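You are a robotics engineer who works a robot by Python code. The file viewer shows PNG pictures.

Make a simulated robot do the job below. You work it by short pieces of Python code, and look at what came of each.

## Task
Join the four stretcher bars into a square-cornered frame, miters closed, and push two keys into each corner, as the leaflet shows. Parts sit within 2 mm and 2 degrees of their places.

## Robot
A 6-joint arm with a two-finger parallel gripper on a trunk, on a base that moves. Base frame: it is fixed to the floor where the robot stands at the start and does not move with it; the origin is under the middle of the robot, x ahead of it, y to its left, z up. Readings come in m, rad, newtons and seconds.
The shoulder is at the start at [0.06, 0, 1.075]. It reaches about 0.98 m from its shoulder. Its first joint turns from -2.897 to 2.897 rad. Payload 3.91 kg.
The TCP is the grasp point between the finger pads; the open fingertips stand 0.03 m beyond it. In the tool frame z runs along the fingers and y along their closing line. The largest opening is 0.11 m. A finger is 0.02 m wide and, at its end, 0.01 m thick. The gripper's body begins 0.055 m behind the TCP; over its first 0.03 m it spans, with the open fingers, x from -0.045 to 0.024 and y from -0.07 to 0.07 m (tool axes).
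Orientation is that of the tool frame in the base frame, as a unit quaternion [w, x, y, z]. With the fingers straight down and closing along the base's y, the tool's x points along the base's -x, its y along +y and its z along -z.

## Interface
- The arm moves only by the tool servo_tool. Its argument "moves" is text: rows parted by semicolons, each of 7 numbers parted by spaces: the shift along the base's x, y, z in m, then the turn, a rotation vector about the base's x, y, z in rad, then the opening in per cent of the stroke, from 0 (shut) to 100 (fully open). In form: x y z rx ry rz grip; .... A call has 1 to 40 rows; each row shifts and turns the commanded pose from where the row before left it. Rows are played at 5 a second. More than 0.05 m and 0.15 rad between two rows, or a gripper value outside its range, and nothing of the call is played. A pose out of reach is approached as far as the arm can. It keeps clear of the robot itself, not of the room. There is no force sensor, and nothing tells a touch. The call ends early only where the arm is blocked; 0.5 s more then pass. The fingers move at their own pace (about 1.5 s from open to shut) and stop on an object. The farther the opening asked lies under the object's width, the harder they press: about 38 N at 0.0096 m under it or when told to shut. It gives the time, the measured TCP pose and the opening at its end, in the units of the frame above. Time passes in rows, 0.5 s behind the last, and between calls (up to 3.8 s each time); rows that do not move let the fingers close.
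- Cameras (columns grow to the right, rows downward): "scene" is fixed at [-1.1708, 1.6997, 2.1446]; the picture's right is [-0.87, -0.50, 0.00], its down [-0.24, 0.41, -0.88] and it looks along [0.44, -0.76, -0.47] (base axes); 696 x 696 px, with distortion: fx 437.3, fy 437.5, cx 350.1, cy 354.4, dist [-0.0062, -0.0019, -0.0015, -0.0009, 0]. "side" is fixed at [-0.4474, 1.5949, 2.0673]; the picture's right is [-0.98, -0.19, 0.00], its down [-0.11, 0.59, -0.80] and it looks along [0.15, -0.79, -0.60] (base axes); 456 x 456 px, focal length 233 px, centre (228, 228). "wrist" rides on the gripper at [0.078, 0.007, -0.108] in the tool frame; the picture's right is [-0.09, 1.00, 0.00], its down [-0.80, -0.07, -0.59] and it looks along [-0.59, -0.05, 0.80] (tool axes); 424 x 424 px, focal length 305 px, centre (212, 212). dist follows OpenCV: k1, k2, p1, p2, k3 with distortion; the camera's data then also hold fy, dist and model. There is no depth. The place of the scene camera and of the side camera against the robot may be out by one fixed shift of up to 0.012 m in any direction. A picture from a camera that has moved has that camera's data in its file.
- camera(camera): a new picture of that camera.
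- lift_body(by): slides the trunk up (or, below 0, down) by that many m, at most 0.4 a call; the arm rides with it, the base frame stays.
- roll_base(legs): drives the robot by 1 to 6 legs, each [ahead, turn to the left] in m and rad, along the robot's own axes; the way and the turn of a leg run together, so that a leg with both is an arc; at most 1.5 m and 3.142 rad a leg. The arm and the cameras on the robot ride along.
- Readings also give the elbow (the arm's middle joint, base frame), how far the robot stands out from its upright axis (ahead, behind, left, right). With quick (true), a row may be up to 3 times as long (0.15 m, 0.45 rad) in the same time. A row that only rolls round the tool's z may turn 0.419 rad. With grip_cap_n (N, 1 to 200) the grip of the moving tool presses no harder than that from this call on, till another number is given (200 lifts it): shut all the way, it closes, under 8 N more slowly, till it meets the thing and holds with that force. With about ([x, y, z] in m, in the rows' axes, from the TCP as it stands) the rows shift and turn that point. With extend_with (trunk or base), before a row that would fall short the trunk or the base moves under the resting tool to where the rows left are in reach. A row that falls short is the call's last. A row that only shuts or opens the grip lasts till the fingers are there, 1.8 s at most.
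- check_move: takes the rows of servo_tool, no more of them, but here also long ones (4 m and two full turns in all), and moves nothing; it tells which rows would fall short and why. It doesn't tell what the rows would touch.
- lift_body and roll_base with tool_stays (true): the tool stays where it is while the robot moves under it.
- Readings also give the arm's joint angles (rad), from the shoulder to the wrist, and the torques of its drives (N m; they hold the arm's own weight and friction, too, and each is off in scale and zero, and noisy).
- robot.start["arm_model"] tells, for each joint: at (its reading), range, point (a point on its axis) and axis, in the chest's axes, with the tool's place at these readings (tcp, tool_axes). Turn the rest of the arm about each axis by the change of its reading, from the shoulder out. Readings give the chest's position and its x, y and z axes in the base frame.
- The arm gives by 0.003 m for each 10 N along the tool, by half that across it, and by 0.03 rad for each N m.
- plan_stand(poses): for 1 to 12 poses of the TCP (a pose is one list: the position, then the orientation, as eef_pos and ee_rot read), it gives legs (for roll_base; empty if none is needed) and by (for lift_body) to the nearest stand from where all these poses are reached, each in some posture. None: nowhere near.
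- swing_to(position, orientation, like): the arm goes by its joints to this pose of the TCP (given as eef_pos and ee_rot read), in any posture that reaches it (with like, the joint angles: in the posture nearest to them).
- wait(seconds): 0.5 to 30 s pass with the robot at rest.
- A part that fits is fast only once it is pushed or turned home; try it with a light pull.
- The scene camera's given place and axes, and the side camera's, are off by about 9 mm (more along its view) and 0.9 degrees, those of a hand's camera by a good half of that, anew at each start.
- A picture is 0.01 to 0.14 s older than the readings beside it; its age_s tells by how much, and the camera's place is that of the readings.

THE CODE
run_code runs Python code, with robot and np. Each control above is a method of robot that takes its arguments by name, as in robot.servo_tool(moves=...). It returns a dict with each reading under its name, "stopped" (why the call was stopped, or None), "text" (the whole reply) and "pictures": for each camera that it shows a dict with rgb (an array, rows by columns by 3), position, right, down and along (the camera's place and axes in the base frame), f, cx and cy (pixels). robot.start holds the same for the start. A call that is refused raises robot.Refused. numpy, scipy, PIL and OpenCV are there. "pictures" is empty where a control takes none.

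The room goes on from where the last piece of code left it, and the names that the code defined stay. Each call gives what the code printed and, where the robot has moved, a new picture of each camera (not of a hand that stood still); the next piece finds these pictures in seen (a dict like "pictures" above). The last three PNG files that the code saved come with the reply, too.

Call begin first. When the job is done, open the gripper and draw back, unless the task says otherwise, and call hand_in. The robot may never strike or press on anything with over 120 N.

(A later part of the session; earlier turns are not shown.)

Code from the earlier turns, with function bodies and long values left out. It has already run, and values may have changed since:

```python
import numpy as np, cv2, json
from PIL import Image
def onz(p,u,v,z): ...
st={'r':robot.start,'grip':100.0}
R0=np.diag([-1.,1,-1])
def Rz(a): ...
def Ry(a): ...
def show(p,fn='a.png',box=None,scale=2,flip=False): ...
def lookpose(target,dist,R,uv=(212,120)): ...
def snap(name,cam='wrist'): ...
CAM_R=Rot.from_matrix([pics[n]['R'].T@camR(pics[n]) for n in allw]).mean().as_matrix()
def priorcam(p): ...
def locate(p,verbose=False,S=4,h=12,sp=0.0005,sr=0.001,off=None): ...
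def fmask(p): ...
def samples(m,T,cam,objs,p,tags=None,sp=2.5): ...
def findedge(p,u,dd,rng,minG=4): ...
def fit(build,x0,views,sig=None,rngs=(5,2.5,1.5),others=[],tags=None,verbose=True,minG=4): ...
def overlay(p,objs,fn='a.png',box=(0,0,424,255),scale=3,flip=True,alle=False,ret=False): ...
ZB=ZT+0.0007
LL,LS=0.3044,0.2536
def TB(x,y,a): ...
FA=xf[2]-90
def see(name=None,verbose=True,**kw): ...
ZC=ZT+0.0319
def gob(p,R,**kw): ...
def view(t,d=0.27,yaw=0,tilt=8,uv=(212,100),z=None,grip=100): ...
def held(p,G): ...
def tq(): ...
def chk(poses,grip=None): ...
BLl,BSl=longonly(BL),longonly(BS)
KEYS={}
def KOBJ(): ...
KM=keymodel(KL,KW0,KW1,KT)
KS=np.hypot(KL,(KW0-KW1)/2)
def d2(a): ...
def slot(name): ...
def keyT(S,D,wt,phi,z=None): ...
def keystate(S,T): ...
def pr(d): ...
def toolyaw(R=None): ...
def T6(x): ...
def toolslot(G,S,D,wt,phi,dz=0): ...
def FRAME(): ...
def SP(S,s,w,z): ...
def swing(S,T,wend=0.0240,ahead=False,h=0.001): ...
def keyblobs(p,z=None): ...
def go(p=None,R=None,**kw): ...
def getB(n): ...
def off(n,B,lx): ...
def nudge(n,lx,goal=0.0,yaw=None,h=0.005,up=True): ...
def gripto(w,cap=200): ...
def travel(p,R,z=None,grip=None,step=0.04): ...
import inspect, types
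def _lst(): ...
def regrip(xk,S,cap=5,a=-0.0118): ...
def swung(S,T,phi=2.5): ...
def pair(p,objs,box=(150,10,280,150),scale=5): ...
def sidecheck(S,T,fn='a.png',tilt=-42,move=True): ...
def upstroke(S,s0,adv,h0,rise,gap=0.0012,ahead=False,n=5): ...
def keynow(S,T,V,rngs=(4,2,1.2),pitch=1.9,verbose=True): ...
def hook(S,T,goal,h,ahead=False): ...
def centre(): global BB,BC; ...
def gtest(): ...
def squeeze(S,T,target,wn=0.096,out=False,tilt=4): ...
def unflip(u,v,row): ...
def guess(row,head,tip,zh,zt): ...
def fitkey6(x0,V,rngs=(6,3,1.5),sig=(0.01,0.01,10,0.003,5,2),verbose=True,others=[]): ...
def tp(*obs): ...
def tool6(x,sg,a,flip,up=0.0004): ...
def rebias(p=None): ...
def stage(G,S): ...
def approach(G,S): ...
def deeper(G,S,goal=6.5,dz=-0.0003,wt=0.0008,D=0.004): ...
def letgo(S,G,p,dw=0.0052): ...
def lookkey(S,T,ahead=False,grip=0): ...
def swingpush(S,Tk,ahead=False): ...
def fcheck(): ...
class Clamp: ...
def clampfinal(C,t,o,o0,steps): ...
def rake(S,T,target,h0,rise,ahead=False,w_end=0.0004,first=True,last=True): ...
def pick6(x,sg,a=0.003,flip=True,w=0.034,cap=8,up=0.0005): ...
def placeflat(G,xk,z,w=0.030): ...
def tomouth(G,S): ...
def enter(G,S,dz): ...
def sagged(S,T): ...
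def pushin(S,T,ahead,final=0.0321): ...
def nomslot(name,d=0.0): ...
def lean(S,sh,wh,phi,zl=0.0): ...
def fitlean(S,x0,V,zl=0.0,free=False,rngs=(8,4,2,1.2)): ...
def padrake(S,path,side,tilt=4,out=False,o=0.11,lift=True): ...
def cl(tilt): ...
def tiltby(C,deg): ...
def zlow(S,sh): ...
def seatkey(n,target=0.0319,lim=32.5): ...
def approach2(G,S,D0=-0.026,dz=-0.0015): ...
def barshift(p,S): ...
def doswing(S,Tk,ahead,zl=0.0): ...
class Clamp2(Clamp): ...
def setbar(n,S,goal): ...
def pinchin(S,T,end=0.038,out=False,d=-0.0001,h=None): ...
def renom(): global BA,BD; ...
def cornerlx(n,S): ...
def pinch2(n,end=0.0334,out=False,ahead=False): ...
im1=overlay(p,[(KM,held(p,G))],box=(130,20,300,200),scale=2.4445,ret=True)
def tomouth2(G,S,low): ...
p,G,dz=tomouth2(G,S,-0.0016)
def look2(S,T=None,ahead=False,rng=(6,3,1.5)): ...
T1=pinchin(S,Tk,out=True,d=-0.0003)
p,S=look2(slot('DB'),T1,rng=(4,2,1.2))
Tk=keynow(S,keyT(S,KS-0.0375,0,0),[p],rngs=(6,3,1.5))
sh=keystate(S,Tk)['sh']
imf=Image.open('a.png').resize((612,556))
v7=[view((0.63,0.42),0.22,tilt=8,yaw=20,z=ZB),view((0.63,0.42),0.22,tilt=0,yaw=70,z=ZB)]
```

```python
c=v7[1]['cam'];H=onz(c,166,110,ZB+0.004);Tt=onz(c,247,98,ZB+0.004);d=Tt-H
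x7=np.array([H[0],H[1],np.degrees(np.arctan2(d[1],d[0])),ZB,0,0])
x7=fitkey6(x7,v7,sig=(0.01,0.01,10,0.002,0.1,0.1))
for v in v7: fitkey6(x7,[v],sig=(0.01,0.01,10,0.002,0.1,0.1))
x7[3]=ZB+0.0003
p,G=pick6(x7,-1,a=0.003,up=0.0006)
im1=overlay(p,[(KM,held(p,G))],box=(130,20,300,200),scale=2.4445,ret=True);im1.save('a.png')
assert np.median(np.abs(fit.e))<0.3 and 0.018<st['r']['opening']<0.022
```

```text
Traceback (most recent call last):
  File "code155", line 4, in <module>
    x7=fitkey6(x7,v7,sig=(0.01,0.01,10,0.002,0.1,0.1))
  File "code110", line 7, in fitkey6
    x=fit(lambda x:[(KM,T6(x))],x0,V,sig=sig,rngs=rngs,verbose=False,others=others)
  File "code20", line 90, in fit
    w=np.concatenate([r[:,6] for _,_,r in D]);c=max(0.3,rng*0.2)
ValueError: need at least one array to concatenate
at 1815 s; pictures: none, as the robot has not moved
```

```python
print(x7,H,Tt);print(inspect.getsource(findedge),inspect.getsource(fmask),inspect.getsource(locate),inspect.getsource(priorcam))
print(len(samples(KM,T6(x7),v7[1]['cam'],[],v7[1])))
```

```text
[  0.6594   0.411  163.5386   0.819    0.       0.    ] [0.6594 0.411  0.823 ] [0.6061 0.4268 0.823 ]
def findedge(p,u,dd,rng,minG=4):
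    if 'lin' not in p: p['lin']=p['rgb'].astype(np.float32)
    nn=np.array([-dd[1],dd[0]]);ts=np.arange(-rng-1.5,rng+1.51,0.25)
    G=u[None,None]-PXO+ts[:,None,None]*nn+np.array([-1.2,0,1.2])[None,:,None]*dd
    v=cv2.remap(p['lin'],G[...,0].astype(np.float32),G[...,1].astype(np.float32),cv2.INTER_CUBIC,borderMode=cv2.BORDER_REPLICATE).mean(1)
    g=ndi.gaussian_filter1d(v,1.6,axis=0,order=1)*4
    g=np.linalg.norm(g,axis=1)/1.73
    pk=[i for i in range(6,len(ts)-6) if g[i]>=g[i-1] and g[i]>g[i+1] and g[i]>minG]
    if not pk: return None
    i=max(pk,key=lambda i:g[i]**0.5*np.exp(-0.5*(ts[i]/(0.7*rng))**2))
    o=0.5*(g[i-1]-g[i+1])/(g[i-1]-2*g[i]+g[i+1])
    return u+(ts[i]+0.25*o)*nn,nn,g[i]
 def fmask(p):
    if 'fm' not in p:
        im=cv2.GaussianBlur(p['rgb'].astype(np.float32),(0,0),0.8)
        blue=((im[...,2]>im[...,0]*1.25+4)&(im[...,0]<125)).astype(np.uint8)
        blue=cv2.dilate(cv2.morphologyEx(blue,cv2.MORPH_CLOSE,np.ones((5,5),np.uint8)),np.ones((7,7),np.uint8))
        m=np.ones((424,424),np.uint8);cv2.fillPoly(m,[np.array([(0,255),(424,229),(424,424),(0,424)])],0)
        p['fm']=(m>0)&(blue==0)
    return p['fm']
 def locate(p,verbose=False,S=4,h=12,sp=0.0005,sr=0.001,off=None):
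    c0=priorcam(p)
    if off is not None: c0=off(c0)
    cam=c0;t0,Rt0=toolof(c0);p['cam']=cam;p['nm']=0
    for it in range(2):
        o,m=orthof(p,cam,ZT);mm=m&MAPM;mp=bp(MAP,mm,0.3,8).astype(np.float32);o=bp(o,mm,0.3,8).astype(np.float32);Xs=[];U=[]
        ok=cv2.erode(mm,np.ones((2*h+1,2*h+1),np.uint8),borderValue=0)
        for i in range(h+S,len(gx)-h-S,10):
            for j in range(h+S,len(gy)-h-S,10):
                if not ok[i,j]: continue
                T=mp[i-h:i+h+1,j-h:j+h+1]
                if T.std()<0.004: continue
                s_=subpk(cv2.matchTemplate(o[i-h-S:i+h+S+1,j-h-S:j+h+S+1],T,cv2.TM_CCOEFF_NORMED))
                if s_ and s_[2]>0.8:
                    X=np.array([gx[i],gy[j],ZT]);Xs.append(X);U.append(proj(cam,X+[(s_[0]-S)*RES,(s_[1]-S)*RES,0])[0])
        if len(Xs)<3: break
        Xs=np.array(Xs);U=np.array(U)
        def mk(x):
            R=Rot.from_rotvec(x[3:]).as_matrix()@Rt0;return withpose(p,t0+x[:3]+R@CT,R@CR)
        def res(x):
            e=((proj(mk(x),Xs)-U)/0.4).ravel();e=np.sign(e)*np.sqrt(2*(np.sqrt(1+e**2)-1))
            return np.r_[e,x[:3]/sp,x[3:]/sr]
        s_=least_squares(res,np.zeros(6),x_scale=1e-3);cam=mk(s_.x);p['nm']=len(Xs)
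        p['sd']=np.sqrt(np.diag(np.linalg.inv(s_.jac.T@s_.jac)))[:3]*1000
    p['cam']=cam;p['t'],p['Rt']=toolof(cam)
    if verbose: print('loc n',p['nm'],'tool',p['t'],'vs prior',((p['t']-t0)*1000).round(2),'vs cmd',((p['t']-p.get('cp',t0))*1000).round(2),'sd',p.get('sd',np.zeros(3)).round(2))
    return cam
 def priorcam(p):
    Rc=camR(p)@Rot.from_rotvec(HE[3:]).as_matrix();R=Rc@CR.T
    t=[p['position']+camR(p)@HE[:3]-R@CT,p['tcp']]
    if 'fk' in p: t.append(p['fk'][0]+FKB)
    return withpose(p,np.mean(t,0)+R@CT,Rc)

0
at 1815 s; pictures: none, as the robot has not moved
```

```python
fmask0=fmask
def fmask(p):
    if 'fm' not in p:
        m=np.ones((424,424),np.uint8);cv2.fillPoly(m,[np.array([(0,255),(424,229),(424,424),(0,424)])],0)
        im=cv2.GaussianBlur(p['rgb'].astype(np.float32),(0,0),0.8)
        blue=((im[...,2]>im[...,0]*1.25+4)&(im[...,2]<135)).astype(np.uint8);blue[:134]=0
        blue=cv2.dilate(cv2.morphologyEx(blue,cv2.MORPH_OPEN,np.ones((4,4),np.uint8)),np.ones((7,7),np.uint8))
        p['fm']=(m>0)&(blue==0)
    return p['fm']
for v in v7: v.pop('fm',None)
x7=fitkey6(x7,v7,sig=(0.01,0.01,10,0.002,0.1,0.1))
for v in v7: fitkey6(x7,[v],sig=(0.01,0.01,10,0.002,0.1,0.1))
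x7[3]=ZB+0.0003
p,G=pick6(x7,-1,a=0.003,up=0.0006)
im1=overlay(p,[(KM,held(p,G))],box=(130,20,300,200),scale=2.4445,ret=True);im1.save('a.png')
fmask=fmask0
```

```text
key [0.6602 0.4123] yaw 164.7 zhead -1.38 ztip -1.39 pitch -0.0 roll -0.0 n 156 med 0.12 sd [0.11 0.09 0.13 0.3  0.1  0.1 ]
key [0.6605 0.4123] yaw 164.8 zhead -1.75 ztip -1.75 pitch -0.0 roll -0.0 n 79 med 0.08 sd [0.17 0.11 0.18 0.68 0.1  0.1 ]
key [0.66   0.4123] yaw 164.7 zhead -1.11 ztip -1.11 pitch -0.0 roll -0.0 n 77 med 0.05 sd [0.15 0.19 0.17 0.64 0.1  0.1 ]
key [0.6602 0.4119] yaw 164.6 zhead 0.24 ztip 0.13 pitch -0.1 roll -0.0 n 107 med 0.11 sd [0.09 0.07 0.11 0.17 0.29 0.3 ]
nm 0
fine 1 err mm [ 0.34 -0.35  0.4 ] deg [-0.16 -0.06 -0.06] n 0 open 0.0344
key [0.6594 0.4111] yaw 166.0 zhead 0.21 ztip -0.44 pitch -0.7 roll -0.0 n 84 med 0.05 sd [0.14 0.1  0.13 0.2  0.76 0.5 ]
open 0.0199 tips above plane 0.78
  in hand: shift mm [ 0.38  0.03 -0.75] roll,pitch,yaw [ 0.   -2.43 -0.05] n 107 med 0.19 sd [0.13 0.07 0.24] [0.55 0.71 0.12]
at 1826 s; pictures: scene, wrist, side, a.png
```

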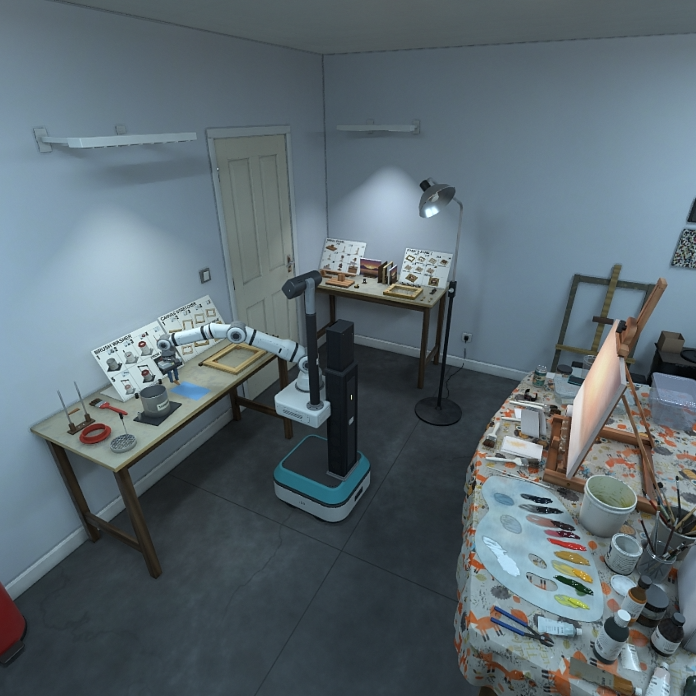

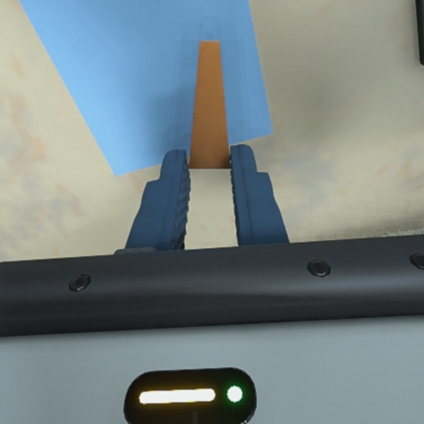

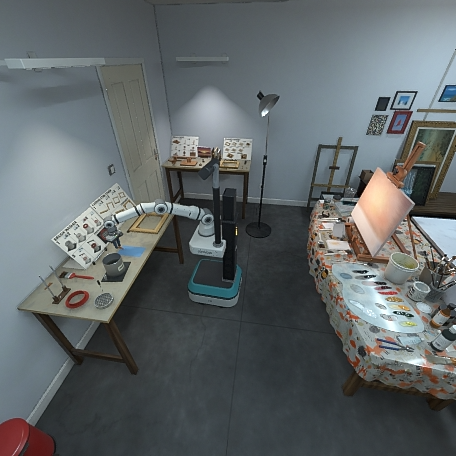

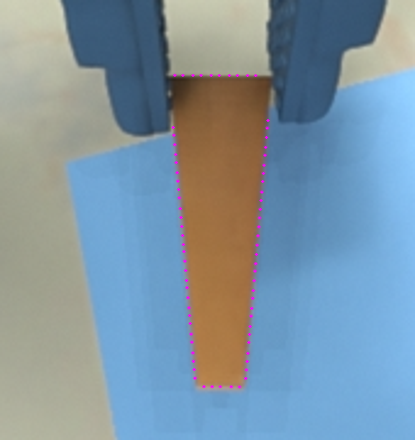

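```python
S=slot('AB')
p,G=stage(G,S)
assert np.median(np.abs(fit.e))<0.3 and 0.0195<st['r']['opening']<0.0215
t,R=toolslot(G,S,-0.025,0.002,15);t2,R2=toolslot(G,S,0.009,0.001,15);print(t,toolyaw(R),pr(keystate(S,(R@G[0],t+R@G[1]))))
p,G,dz=tomouth2(G,S,0.0003)
```

```text
fine 1 err mm [ 0.1  -0.68 -0.11] deg [ 0.16  0.15 -0.13] n 26 open 0.0199
fit [  0.72501   0.19376 -87.38409] n 106 med|e| 0.21 sd [0.00007 0.00009 0.1206 ]
staged [ 10.44 185.49 -90.15]
fit [  0.72515   0.19335 -87.43826] n 57 med|e| 0.19 sd [0.00013 0.00021 0.24977]
fine 10 err mm [-0.22  0.47 -0.09] deg [ 0.18 -0.16  0.06] n 47 open 0.0321
fit [  0.72449   0.19333 -86.6458 ] n 46 med|e| 0.17 sd [0.00021 0.00012 0.36627]
open 0.0206 height error -0.30 n 47 [0.05 0.08 0.1 ] moved [-0.65  0.01  0.79]
  in hand: shift mm [ 0.    0.48 -0.01] roll,pitch,yaw [ 0.06 -0.33 -0.37] n 37 med 0.07 sd [0.46 0.16 0.29] [0.56 0.29 0.32]
[ 0.6565 -0.0195  0.8513] -72.6324419939714 D -25.00 wt 2.00 sh 79.52 wh 16.61 phi 15.00 ztip -0.01 zhead 0.19 pitch -0.21 roll -0.01
fine 3 err mm [ 1.26 -0.49 -0.47] deg [ 0.12  0.15 -0.18] n 59 open 0.0206
  in hand: shift mm [ 0.13 -0.01 -0.02] roll,pitch,yaw [ 0.04  0.36 -0.18] n 38 med 0.09 sd [0.46 0.17 0.29] [0.56 0.25 0.28]
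fine 2 err mm [0.04 0.53 0.34] deg [-0.07 -0.05  0.15] n 38 open 0.0206
  in hand: shift mm [-0.64  0.    0.01] roll,pitch,yaw [-0.14 -0.68  0.14] n 43 med 0.13 sd [0.48 0.16 0.29] [0.55 0.26 0.26]
D -27.23 wt 1.88 sh 81.67 wh 16.76 phi 15.29 ztip 3.35 zhead 2.60 pitch 0.77 roll -0.17
aim D -24.0: D -23.71 wt 1.87 sh 78.27 wh 16.30 phi 14.81 ztip 0.59 zhead 0.31 pitch 0.28 roll -0.18 | tips 0.12 n 36 rot [-0.15 -0.    0.01]
aim D -21.0: D -20.49 wt 1.33 sh 75.05 wh 15.75 phi 14.80 ztip 0.64 zhead 0.39 pitch 0.26 roll -0.16 | tips 0.20 n 38 rot [-0.11 -0.02  0.  ]
aim D -15.0: D -14.04 wt 1.53 sh 68.63 wh 15.87 phi 14.71 ztip 0.50 zhead 0.26 pitch 0.24 roll -0.22 | tips 0.08 n 41 rot [-0.13  0.05 -0.09]
aim D -9.0: D -8.83 wt 1.47 sh 63.39 wh 15.89 phi 14.81 ztip 0.77 zhead 0.52 pitch 0.25 roll -0.12 | tips 0.34 n 39 rot [-0.09 -0.04  0.01]
aim D -6.8: D -5.58 wt 1.46 sh 60.13 wh 15.95 phi 14.88 ztip 0.14 zhead 0.43 pitch -0.30 roll -0.08 | tips 0.33 n 39 rot [-0.03 -0.    0.08]
aim D -5.5: D -3.88 wt 1.95 sh 58.47 wh 16.26 phi 14.70 ztip -0.27 zhead 0.37 pitch -0.65 roll 0.00 | tips 0.32 n 40 rot [ 0.33  0.07 -0.1 ]
aim D -4.7: D -2.88 wt 0.55 sh 57.48 wh 14.85 phi 14.68 ztip 0.32 zhead 0.62 pitch -0.31 roll 0.04 | tips 0.52 n 39 rot [ 0.11 -0.08 -0.12]
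aim D -4.5: D -2.93 wt 0.55 sh 57.52 wh 14.88 phi 14.71 ztip 0.40 zhead 0.63 pitch -0.24 roll 0.08 | tips 0.52 n 38 rot [-0.07 -0.19 -0.09]
aim D -4.3: D -2.80 wt 0.54 sh 57.38 wh 14.87 phi 14.71 ztip -0.11 zhead 0.47 pitch -0.60 roll -0.05 | tips 0.41 n 38 rot [ 0.04  0.03 -0.09]
   bar (np.float64(0.59), 70)
aim D -2.0: D -0.61 wt 1.46 sh 55.14 wh 16.01 phi 14.95 ztip -0.02 zhead 0.56 pitch -0.59 roll 0.08 | tips 0.50 n 37 rot [ 0.11 -0.09  0.15]
   bar (np.float64(0.57), 76)
aim D 0.5: D 1.10 wt 1.72 sh 53.43 wh 16.28 phi 14.95 ztip -0.46 zhead 0.30 pitch -0.78 roll -0.02 | tips 0.28 n 35 rot [0.23 0.08 0.15]
   bar (np.float64(0.3), 81)
at 1871 s; pictures: scene, wrist, side, a.png
```

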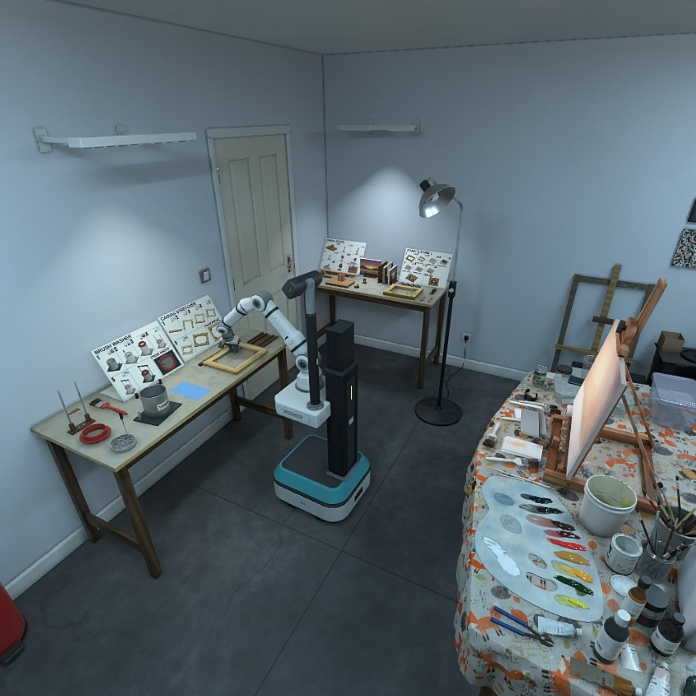

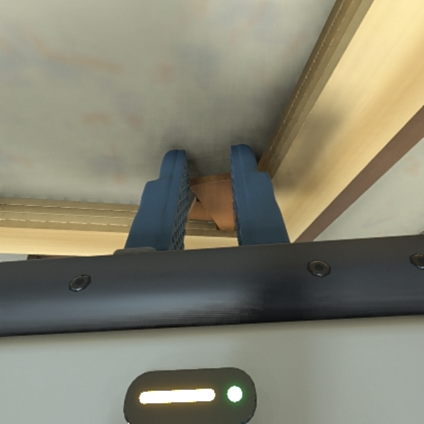

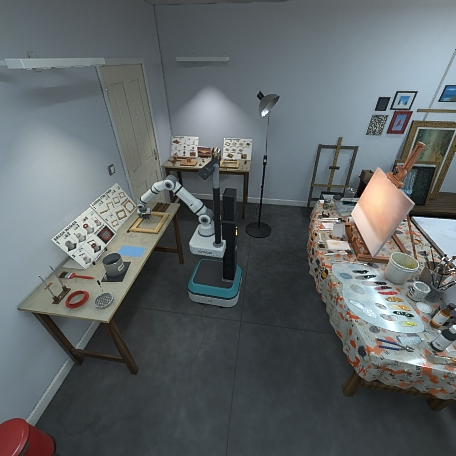

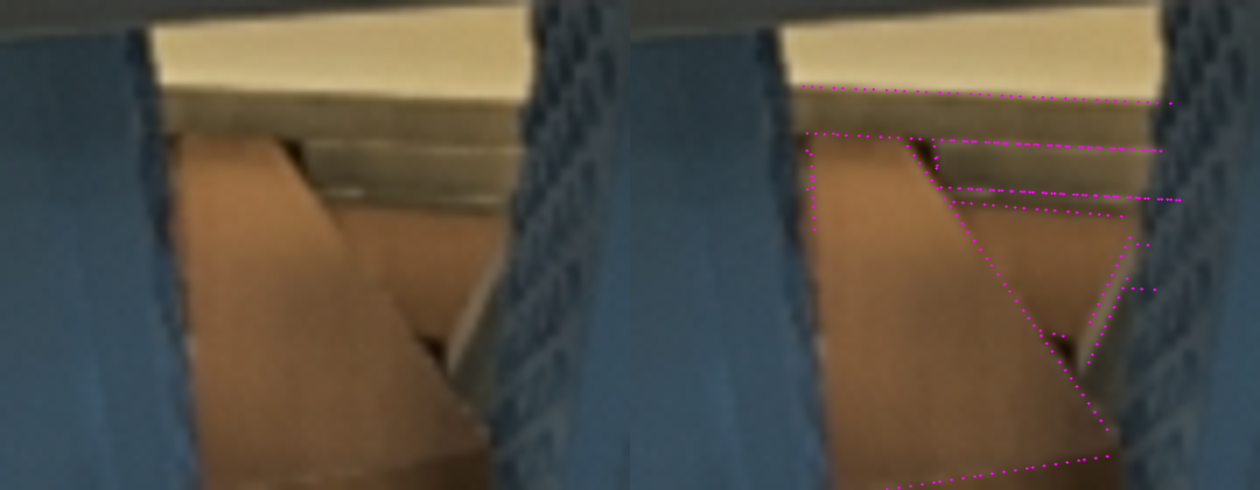

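```python
p=deeper(G,S,goal=6.8,dz=dz,wt=0.0007,D=0.003);b=barshift(p,S);print('bar',b)
assert b[0]<2.0
p,Tk=letgo(S,G,p);pl=p
a=overlay(p,[],box=(150,90,270,220),scale=4,ret=True)
go(st['cp']+[0,0,0.02],quiet=True);st['tight']=False;gripto(0)
p,S=look2(S,Tk,rng=(4,2,1.2));ks=keystate(S,Tk)
Tk=fitlean(S,[ks['sh']/1000,ks['wh']/1000,ks['phi']],[p,pl],zl=0.005,free=True,rngs=(5,2.5,1.2))
b=overlay(p,[(KM,Tk)]+FRAME()+KOBJ(),box=(130,15,300,145),scale=4,ret=True)
Image.fromarray(np.hstack([np.array(a),np.array(b)])).save('a.png')
```

```text
aim D 3.0: D 4.36 wt 1.29 sh 50.17 wh 15.86 phi 14.97 ztip -0.39 zhead 0.28 pitch -0.68 roll -0.01 | tips 0.24 n 36 rot [0.3  0.08 0.17]
aim D 5.3: D 6.39 wt 0.40 sh 48.14 wh 14.97 phi 14.96 ztip 0.07 zhead 0.27 pitch -0.21 roll -0.08 | tips 0.16 n 34 rot [-0.17 -0.05  0.16]
aim D 5.9: D 6.77 wt 0.41 sh 47.84 wh 14.65 phi 14.61 ztip 0.24 zhead 0.46 pitch -0.23 roll -0.00 | tips 0.36 n 34 rot [-0.12 -0.11 -0.19]
aim D 6.5: D 6.74 wt 0.36 sh 47.85 wh 14.69 phi 14.70 ztip 0.28 zhead 0.45 pitch -0.17 roll -0.01 | tips 0.33 n 34 rot [-0.17 -0.13 -0.1 ]
aim D 7.1: D 7.68 wt 0.77 sh 46.91 wh 15.10 phi 14.71 ztip 0.20 zhead 0.40 pitch -0.20 roll -0.02 | tips 0.29 n 34 rot [-0.15 -0.11 -0.09]
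bar (np.float64(0.54), 96)
open 0.0252 0.8 s
AB D 7.90 wt 0.57 sh 46.42 wh 15.20 phi 15.07 ztip 0.68 zhead -3.81 pitch 4.59 roll -0.57 | n 59 med 0.07 sd [0.8  0.15 0.35] [0.8  1.   0.26]
  bars: B out 0.42 (n 108) | BA 31.58 nm 25
AB D 7.85 wt 0.70 sh 46.53 wh 15.20 phi 14.94 ztip 0.23 zhead -3.73 pitch 4.06 roll -1.61 zl 5.88 | n 138 med 0.13
at 1882 s; pictures: scene, wrist, side, a.png
```

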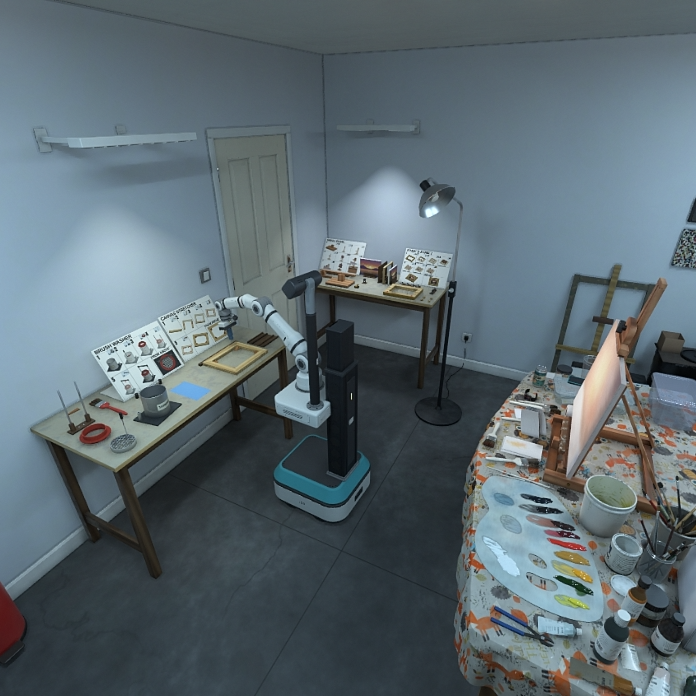

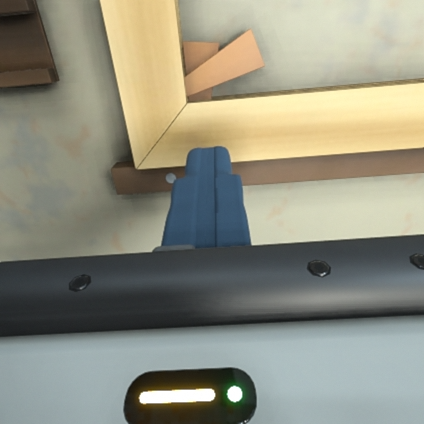

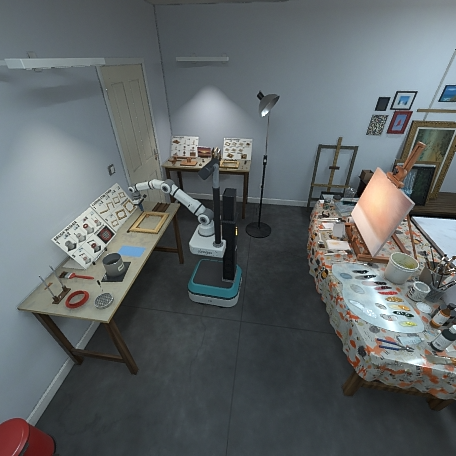

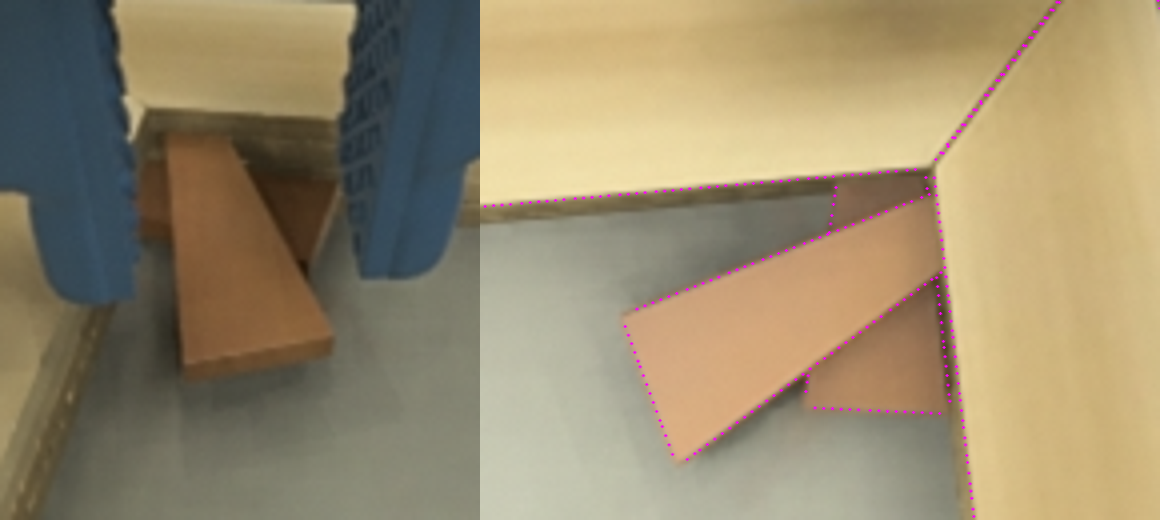

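```python
def swing2(S,Tk,zl,h):
    swing(S,Tk,h=h,ahead=False,wend=0.0235)
    sh=keystate(S,Tk)['sh']/1000+0.0008;T1=lean(S,sh,0.0028,2.0,zl)
    p,S=look2(S,T1,rng=(4,2,1.2));Tk=fitlean(S,[sh,0.0028,2.0],[p],zl=zl,rngs=(5,2.5,1.2))
    return p,S,Tk
p,S,Tk=swing2(S,Tk,0.0058,0.002)
a=overlay(p,[(KM,Tk)]+FRAME()+KOBJ(),box=(130,15,300,145),scale=3,ret=True);a.save('a.png')
ks=keystate(S,Tk);assert ks['wh']<5.5 and 44<ks['sh']<51
T1=pinchin(S,Tk,out=False,d=0.0001,h=0.002)
p,S=look2(slot('AB'),T1,rng=(4,2,1.2));Tk=keynow(S,keyT(S,KS-0.0375,0,0),[p],rngs=(6,3,1.5));KEYS['AB']=Tk
b=overlay(p,FRAME()+KOBJ(),box=(130,15,300,145),scale=3,ret=True)
Image.fromarray(np.hstack([np.array(a),np.array(b)])).save('a.png')
```

```text
fine 4 err mm [ 1.05 -0.21  0.13] deg [-0.04  0.01  0.37] n 52 open 0.0
swing end err w 0.66 z 0.33
  bars: B out 0.44 (n 103) | BA 31.56 nm 21
AB D 10.33 wt 3.43 sh 45.93 wh 3.48 phi 0.05 ztip 0.38 zhead -4.01 pitch 4.50 roll -0.54 zl 5.79 | n 75 med 0.19
  start open 98.4 head 50.00 side 5.08 h 2.96 gap 10.36 n 10 [-0.01 -8.71  0.01]
   open 76.5 head 37.73 side 3.22 h 1.66 gap 0.70 n 9 [-0.09 -8.3  -0.01]
  bars: B out 0.88 (n 102) | BA 31.45 nm 9
AB D 18.27 wt -0.71 sh 38.14 wh -0.73 phi -0.03 ztip 0.30 zhead -1.56 pitch 1.90 roll -0.00 | n 40 med 0.10 sd [0.09 0.14 0.2 ] [0.29 0.29 0.28]
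at 1913 s; pictures: scene, wrist, side, a.png
```

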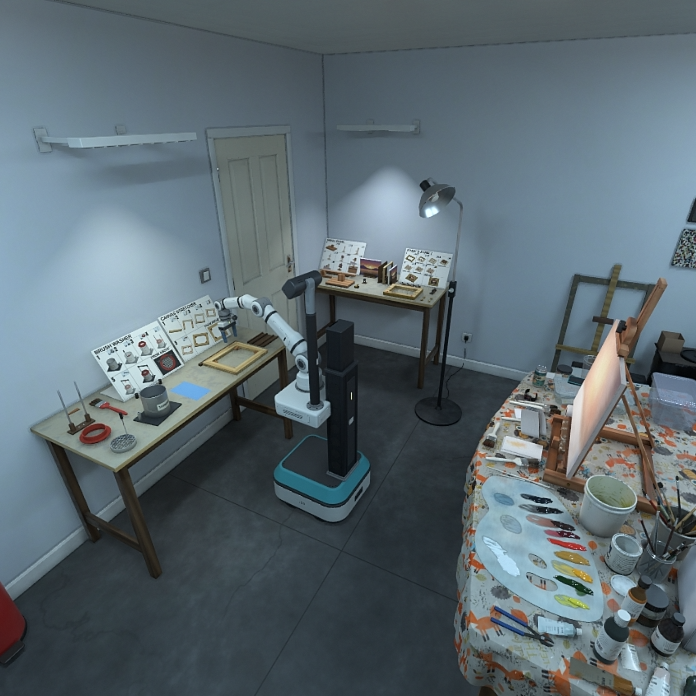

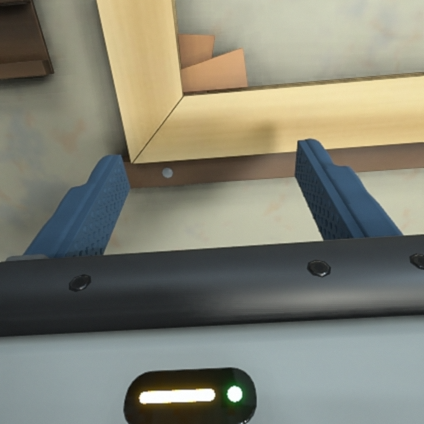

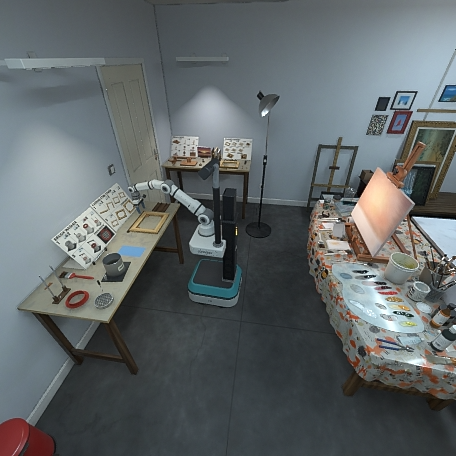

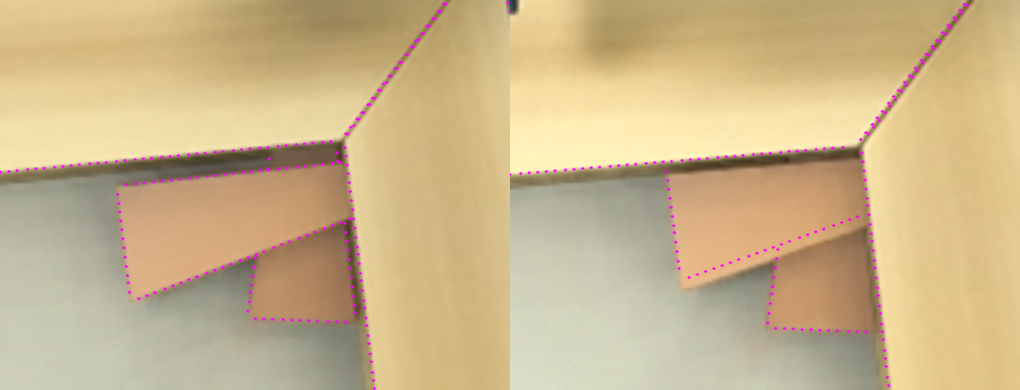

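```python
KEYS['AB']=sagged(S,keyT(S,KS-0.0381,0.0013,0.0))
pinch2('AB',end=0.0327)
travel([0.62,-0.05,0.93],R0,z=0.93);fcheck()
```

```text
start open 87.4 head 41.19 side 3.08 h 6.02 gap 8.21 n 12 [-0.12 -8.5  -0.01]
   open 71.8 head 32.91 side 2.42 h 3.08 gap 0.89 n 10 [-0.2  -8.46  0.  ]
  bars: B out 0.75 (n 105) | BA 31.37 nm 11
AB D 23.65 wt -0.12 sh 32.77 wh -0.24 phi -0.12 ztip 0.41 zhead -1.40 pitch 1.86 roll 0.02 | n 58 med 0.21 sd [0.09 0.17 0.2 ] [0.29 0.29 0.34]
A [-0.44  2.17 89.92] B [-127.24 -150.84   -0.2 ] C [-127.23  155.03  180.18] D [-254.02    2.18  -89.75] size 253.58 305.87
B [0.21, 0.65, 1.1]  C [0.91, 0.51, 0.12]  D [0.63, -0.03, -0.68]
CA D 25.04 wt -0.07 sh 31.37 wh -0.24 phi -0.17 ztip 0.41 zhead -1.45 pitch 1.91 roll 0.00 | n 49 med 0.10 sd [0.13 0.18 0.2 ] [0.29 0.29 0.37]
CD D 24.07 wt 0.46 sh 32.34 wh 0.66 phi 0.21 ztip 0.39 zhead -1.49 pitch 1.92 roll -0.01 | n 41 med 0.12 sd [0.15 0.21 0.2 ] [0.29 0.29 0.43]
AC D 24.53 wt -0.41 sh 31.88 wh -0.56 phi -0.15 ztip 0.42 zhead -1.43 pitch 1.89 roll -0.00 | n 25 med 0.14 sd [0.14 0.33 0.2 ] [0.29 0.29 0.55]
BD D 24.36 wt 0.23 sh 32.05 wh 0.24 phi 0.01 ztip 0.41 zhead -1.42 pitch 1.87 roll -0.01 | n 39 med 0.13 sd [0.16 0.21 0.2 ] [0.29 0.29 0.44]
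DB D 23.60 wt 0.82 sh 32.81 wh 0.73 phi -0.10 ztip 0.40 zhead -1.46 pitch 1.90 roll 0.00 | n 25 med 0.12 sd [0.22 0.34 0.2 ] [0.29 0.29 0.56]
BA D 24.98 wt 0.43 sh 31.43 wh 0.47 phi 0.04 ztip 0.41 zhead -1.46 pitch 1.91 roll -0.00 | n 27 med 0.07 sd [0.13 0.32 0.2 ] [0.29 0.29 0.53]
AB D 23.69 wt -0.23 sh 32.72 wh -0.35 phi -0.12 ztip 0.43 zhead -1.36 pitch 1.84 roll 0.02 | n 47 med 0.22 sd [0.12 0.21 0.2 ] [0.29 0.29 0.39]
at 1931 s; pictures: scene, wrist, side, a.png
```

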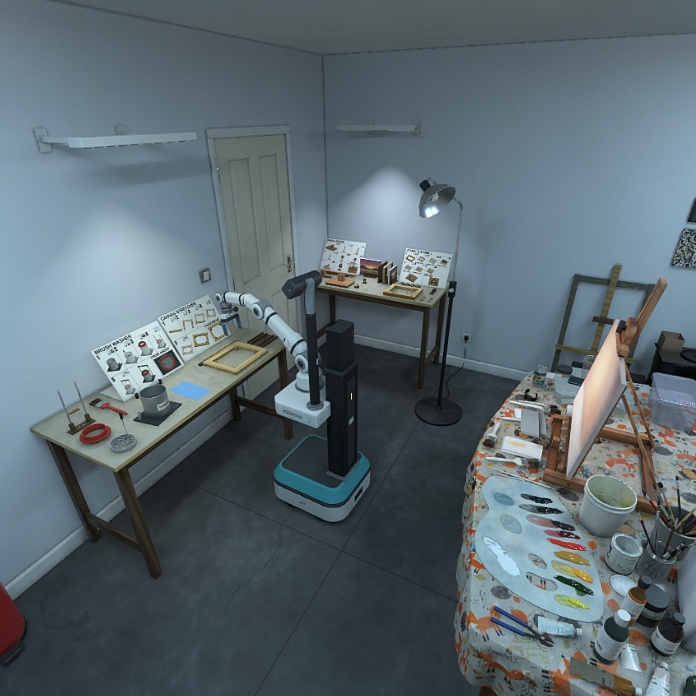

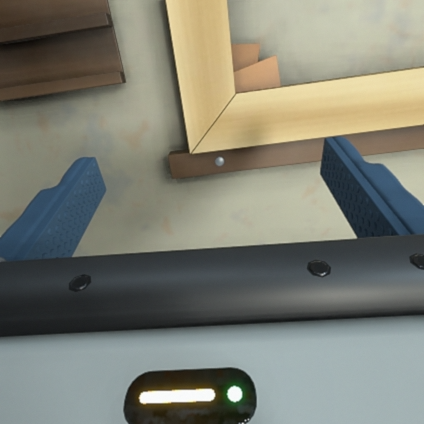

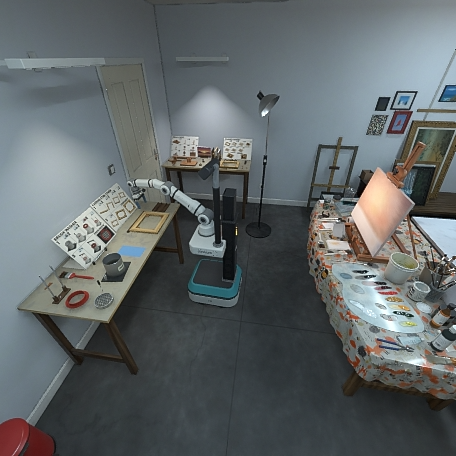

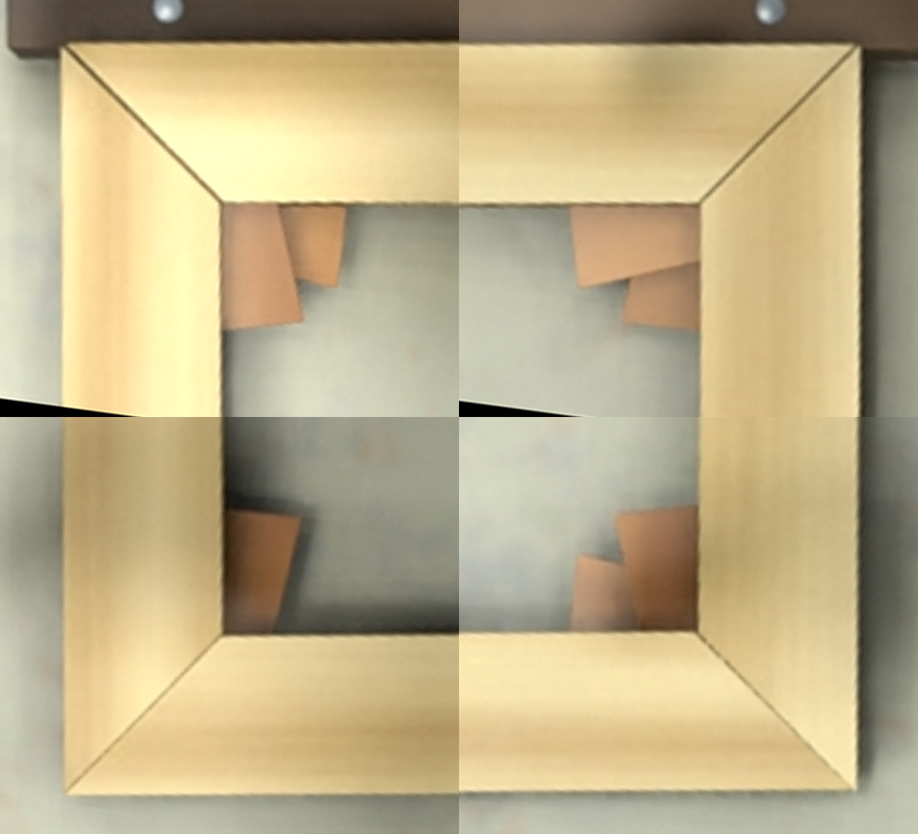

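```python
print({k:v for k,v in st['r'].items() if k not in ('pictures','text')})
travel([0.58,0.1,1.12],R0,z=1.12)
tg=np.array([0.88,0.80,ZB]);VL=[]
for pos in ([0.60,0.42,1.16],[0.46,0.49,1.14]):
    pos=np.array(pos);d=tg-pos;yaw=np.degrees(np.arctan2(d[1],d[0]))
    R=Rz(yaw)@Ry(-28)@R0
    gob(pos,R,grip=100,hold=2);VL.append(see(verbose=False));print([(b.round(3),int(n)) for b,n in keyblobs(VL[-1])])
Image.fromarray(np.vstack([np.array(overlay(v,[],scale=2.5,box=(0,0,424,256),ret=True)) for v in VL])).save('a.png')
```

```text
{'stopped': None, 'clock': 1931.1, 'eef_pos': [0.7248, -0.1257, 0.9479], 'ee_rot': [-0.104, -0.002, 0.995, 0.0], 'opening': 0.1099, 'joint angles': [0.176, 0.942, 0.0, 0.768, -0.037, 1.634, -0.178], 'joint torques': [-0.05, -32.12, -0.33, -8.62, -0.19, 0.14, 0.07], 'elbow': [0.403, -0.0616, 1.1613], "joints allow a turn about the tool's z of": [3.142, -2.793], 'trunk travel left (down, up)': [-0.381, 0.229], 'robot x, y, heading': [0.0041, -0.0009, 0.001], 'stands out': [0.819, 0.26, 0.263, 0.263], 'chest position': [0.0001, 0.0001, 0.9575], 'chest axes': [[1.0, 0.0, -0.0001], [0.0, 1.0, -0.0003], [0.0001, 0.0003, 1.0]]}
NOTE None ['out of reach, approached as far as the arm can: row 4 (row 4: joint 5 at its end (1 is at the shoulder); short by 0.007 m and 0.0 rad)']
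!! off by [-0.0012 -0.0107 -0.0741]
Traceback (most recent call last):
  File "code72", line 11, in travel
    _travel(p,R,z,None,step)
    ~~~~~~~^^^^^^^^^^^^^^^^^
  File "code49", line 16, in travel
    if c[2]<z-0.005: go([*st['cp'][:2],z-st['bias'][2]],quiet=True,step=0.025)
                     ~~^^^^^^^^^^^^^^^^^^^^^^^^^^^^^^^^^^^^^^^^^^^^^^^^^^^^^^^
  File "code62", line 9, in go
    return _go(p,R,**kw)
  File "code13", line 40, in go
    if st['bad']: raise RuntimeError('move fell short')
                  ^^^^^^^^^^^^^^^^^^^^^^^^^^^^^^^^^^^^^
RuntimeError: move fell short
at 1932 s; pictures: scene, wrist, side
```

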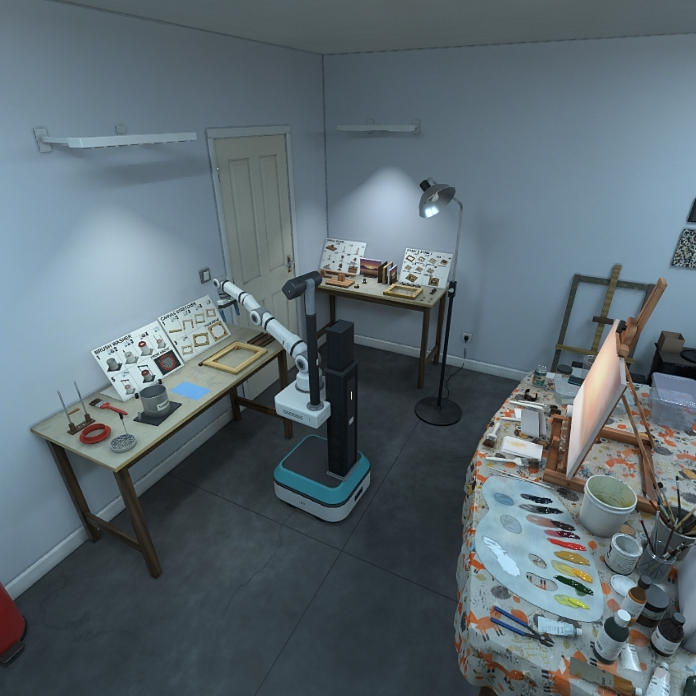

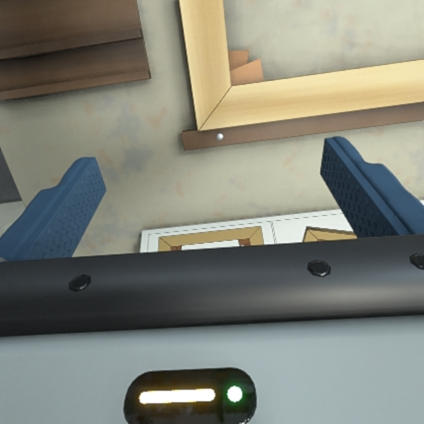

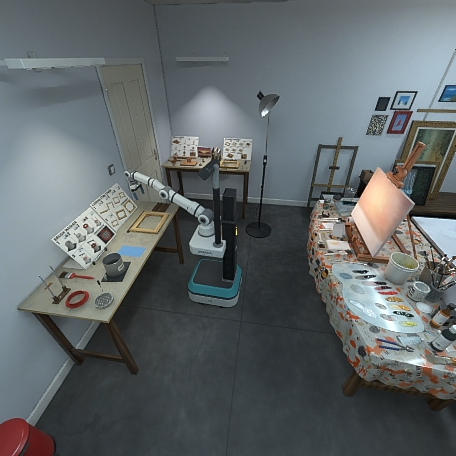

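```python
import inspect
print(st['r']['text'])
def lookR(p,tgt,tilt=28):
    yaw=np.degrees(np.arctan2(tgt[1]-p[1],tgt[0]-p[0]))
    return Rz(yaw)@Ry(-tilt)@R0
print(toolyaw(), R0@CAM_R[:,2], Ry(-28)@R0@CAM_R[:,2])
P1=np.array([0.58,-0.05,1.05]);P2=np.array([0.58,0.30,1.10]);P3=np.array([0.60,0.42,1.16])
chk([(P1,Rz(toolyaw())@R0),(P2,Rz(40)@R0),(P3,lookR(P3,(0.88,0.80)))])
s=robot.camera(camera='scene')['pictures']['scene'];show(s,'a.png',box=(150,150,500,450),scale=3)
s=robot.camera(camera='side')['pictures']['side'];show(s,'b.png',box=(0,100,260,330),scale=4)
```

```text
clock: 1932.4
eef_pos: [0.7254, -0.1266, 1.0404]
ee_rot: [-0.103, -0.002, 0.995, 0.0]
opening: 0.1099
joint angles: [0.176, 1.065, 0.0, 0.264, -0.04, 2.014, -0.194]
joint torques: [0.14, -31.84, -0.5, -8.09, -0.12, 0.24, 0.04]
elbow: [0.4227, -0.0646, 1.119]
out of reach, approached as far as the arm can: row 4 (row 4: joint 5 at its end (1 is at the shoulder); short by 0.007 m and 0.0 rad)
joints allow a turn about the tool's z of: [3.142, -2.793]
trunk travel left (down, up): [-0.381, 0.229]
robot x, y, heading: [0.0041, -0.0009, 0.001]
stands out: [0.82, 0.26, 0.263, 0.263]
chest position: [0.0006, -0.0006, 0.9562]
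chest axes: [[1.0, 0.0, -0.0002], [0.0, 1.0, 0.0], [0.0002, 0.0, 1.0]]
0.22789242769289372 [ 0.5921 -0.0529 -0.8041] [ 0.9003 -0.0529 -0.4321]
every row is in reach
at 1932 s; pictures: scene, wrist, side, a.png, b.png
```

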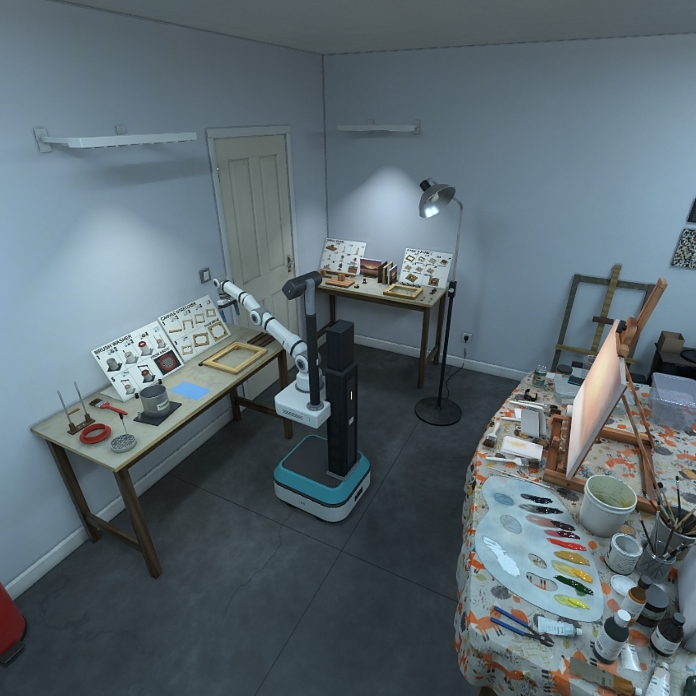

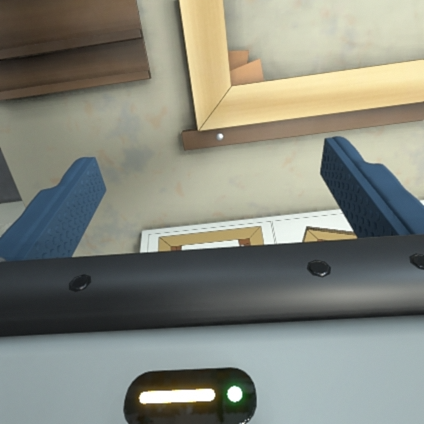

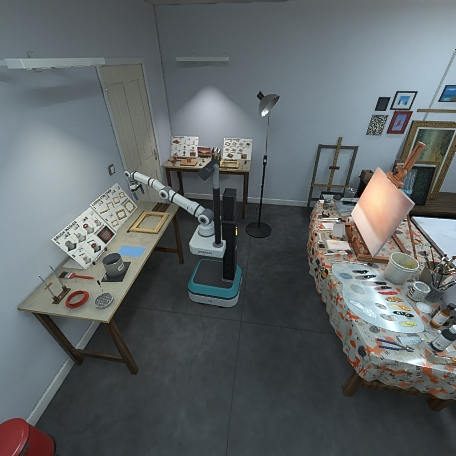

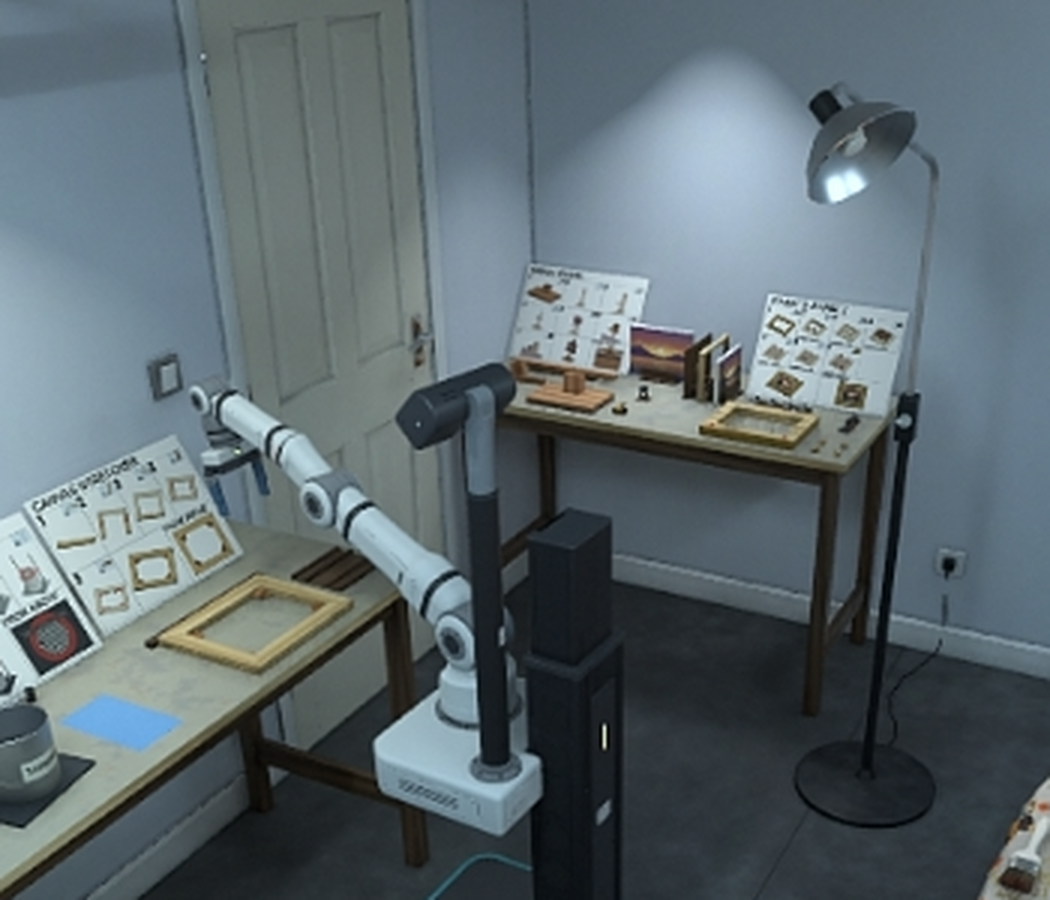

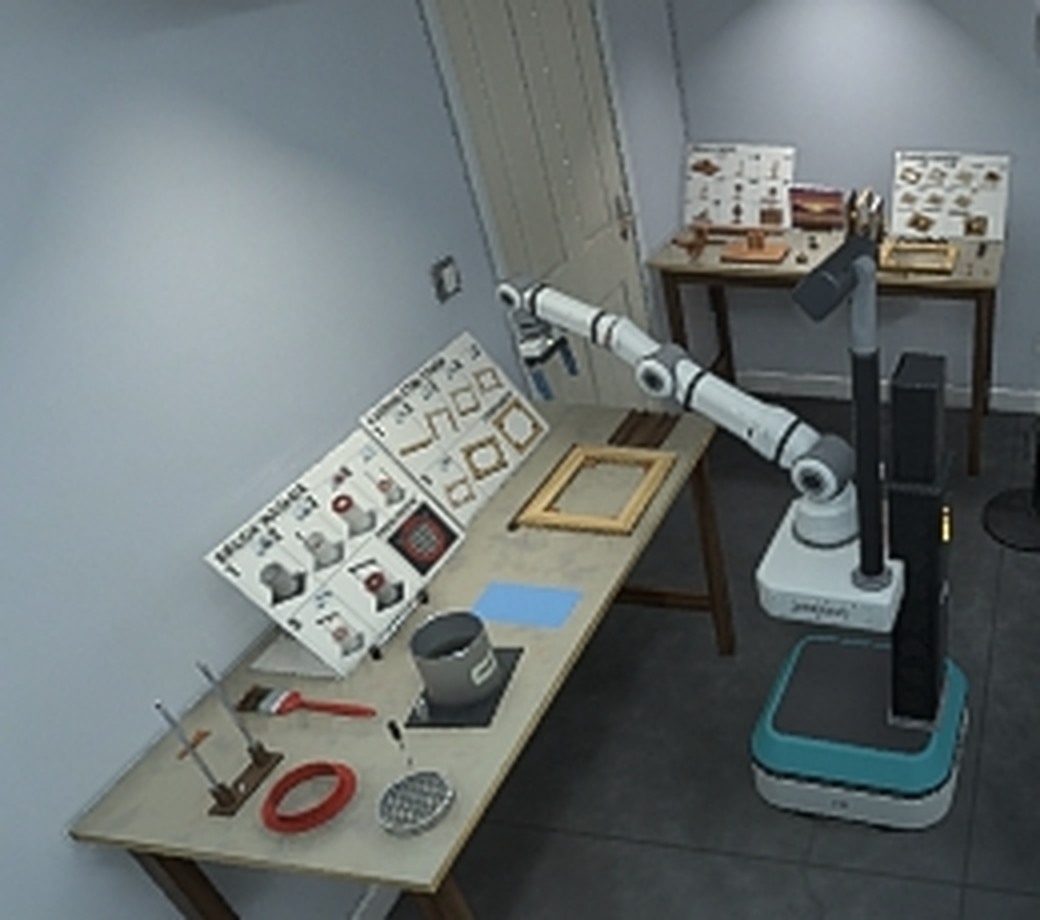

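```python
go(P1,Rz(toolyaw())@R0,quiet=True)
go(P2,Rz(40)@R0,quiet=True)
go(P3,lookR(P3,(0.88,0.80),tilt=18),hold=1)
pk1=snap('k8a');pk1['cam']=priorcam(pk1);show(pk1,'a.png',scale=2.4,flip=True)
```

```text
at [0.6002 0.419  1.1567] err mm [ 0.2 -1.  -3.3] fk [ 0.2 -1.4 -0.4] rot [ 0.02  0.1  -0.06] open 0.1099 t 1937.7
at 1938 s; pictures: scene, wrist, side, a.png
```

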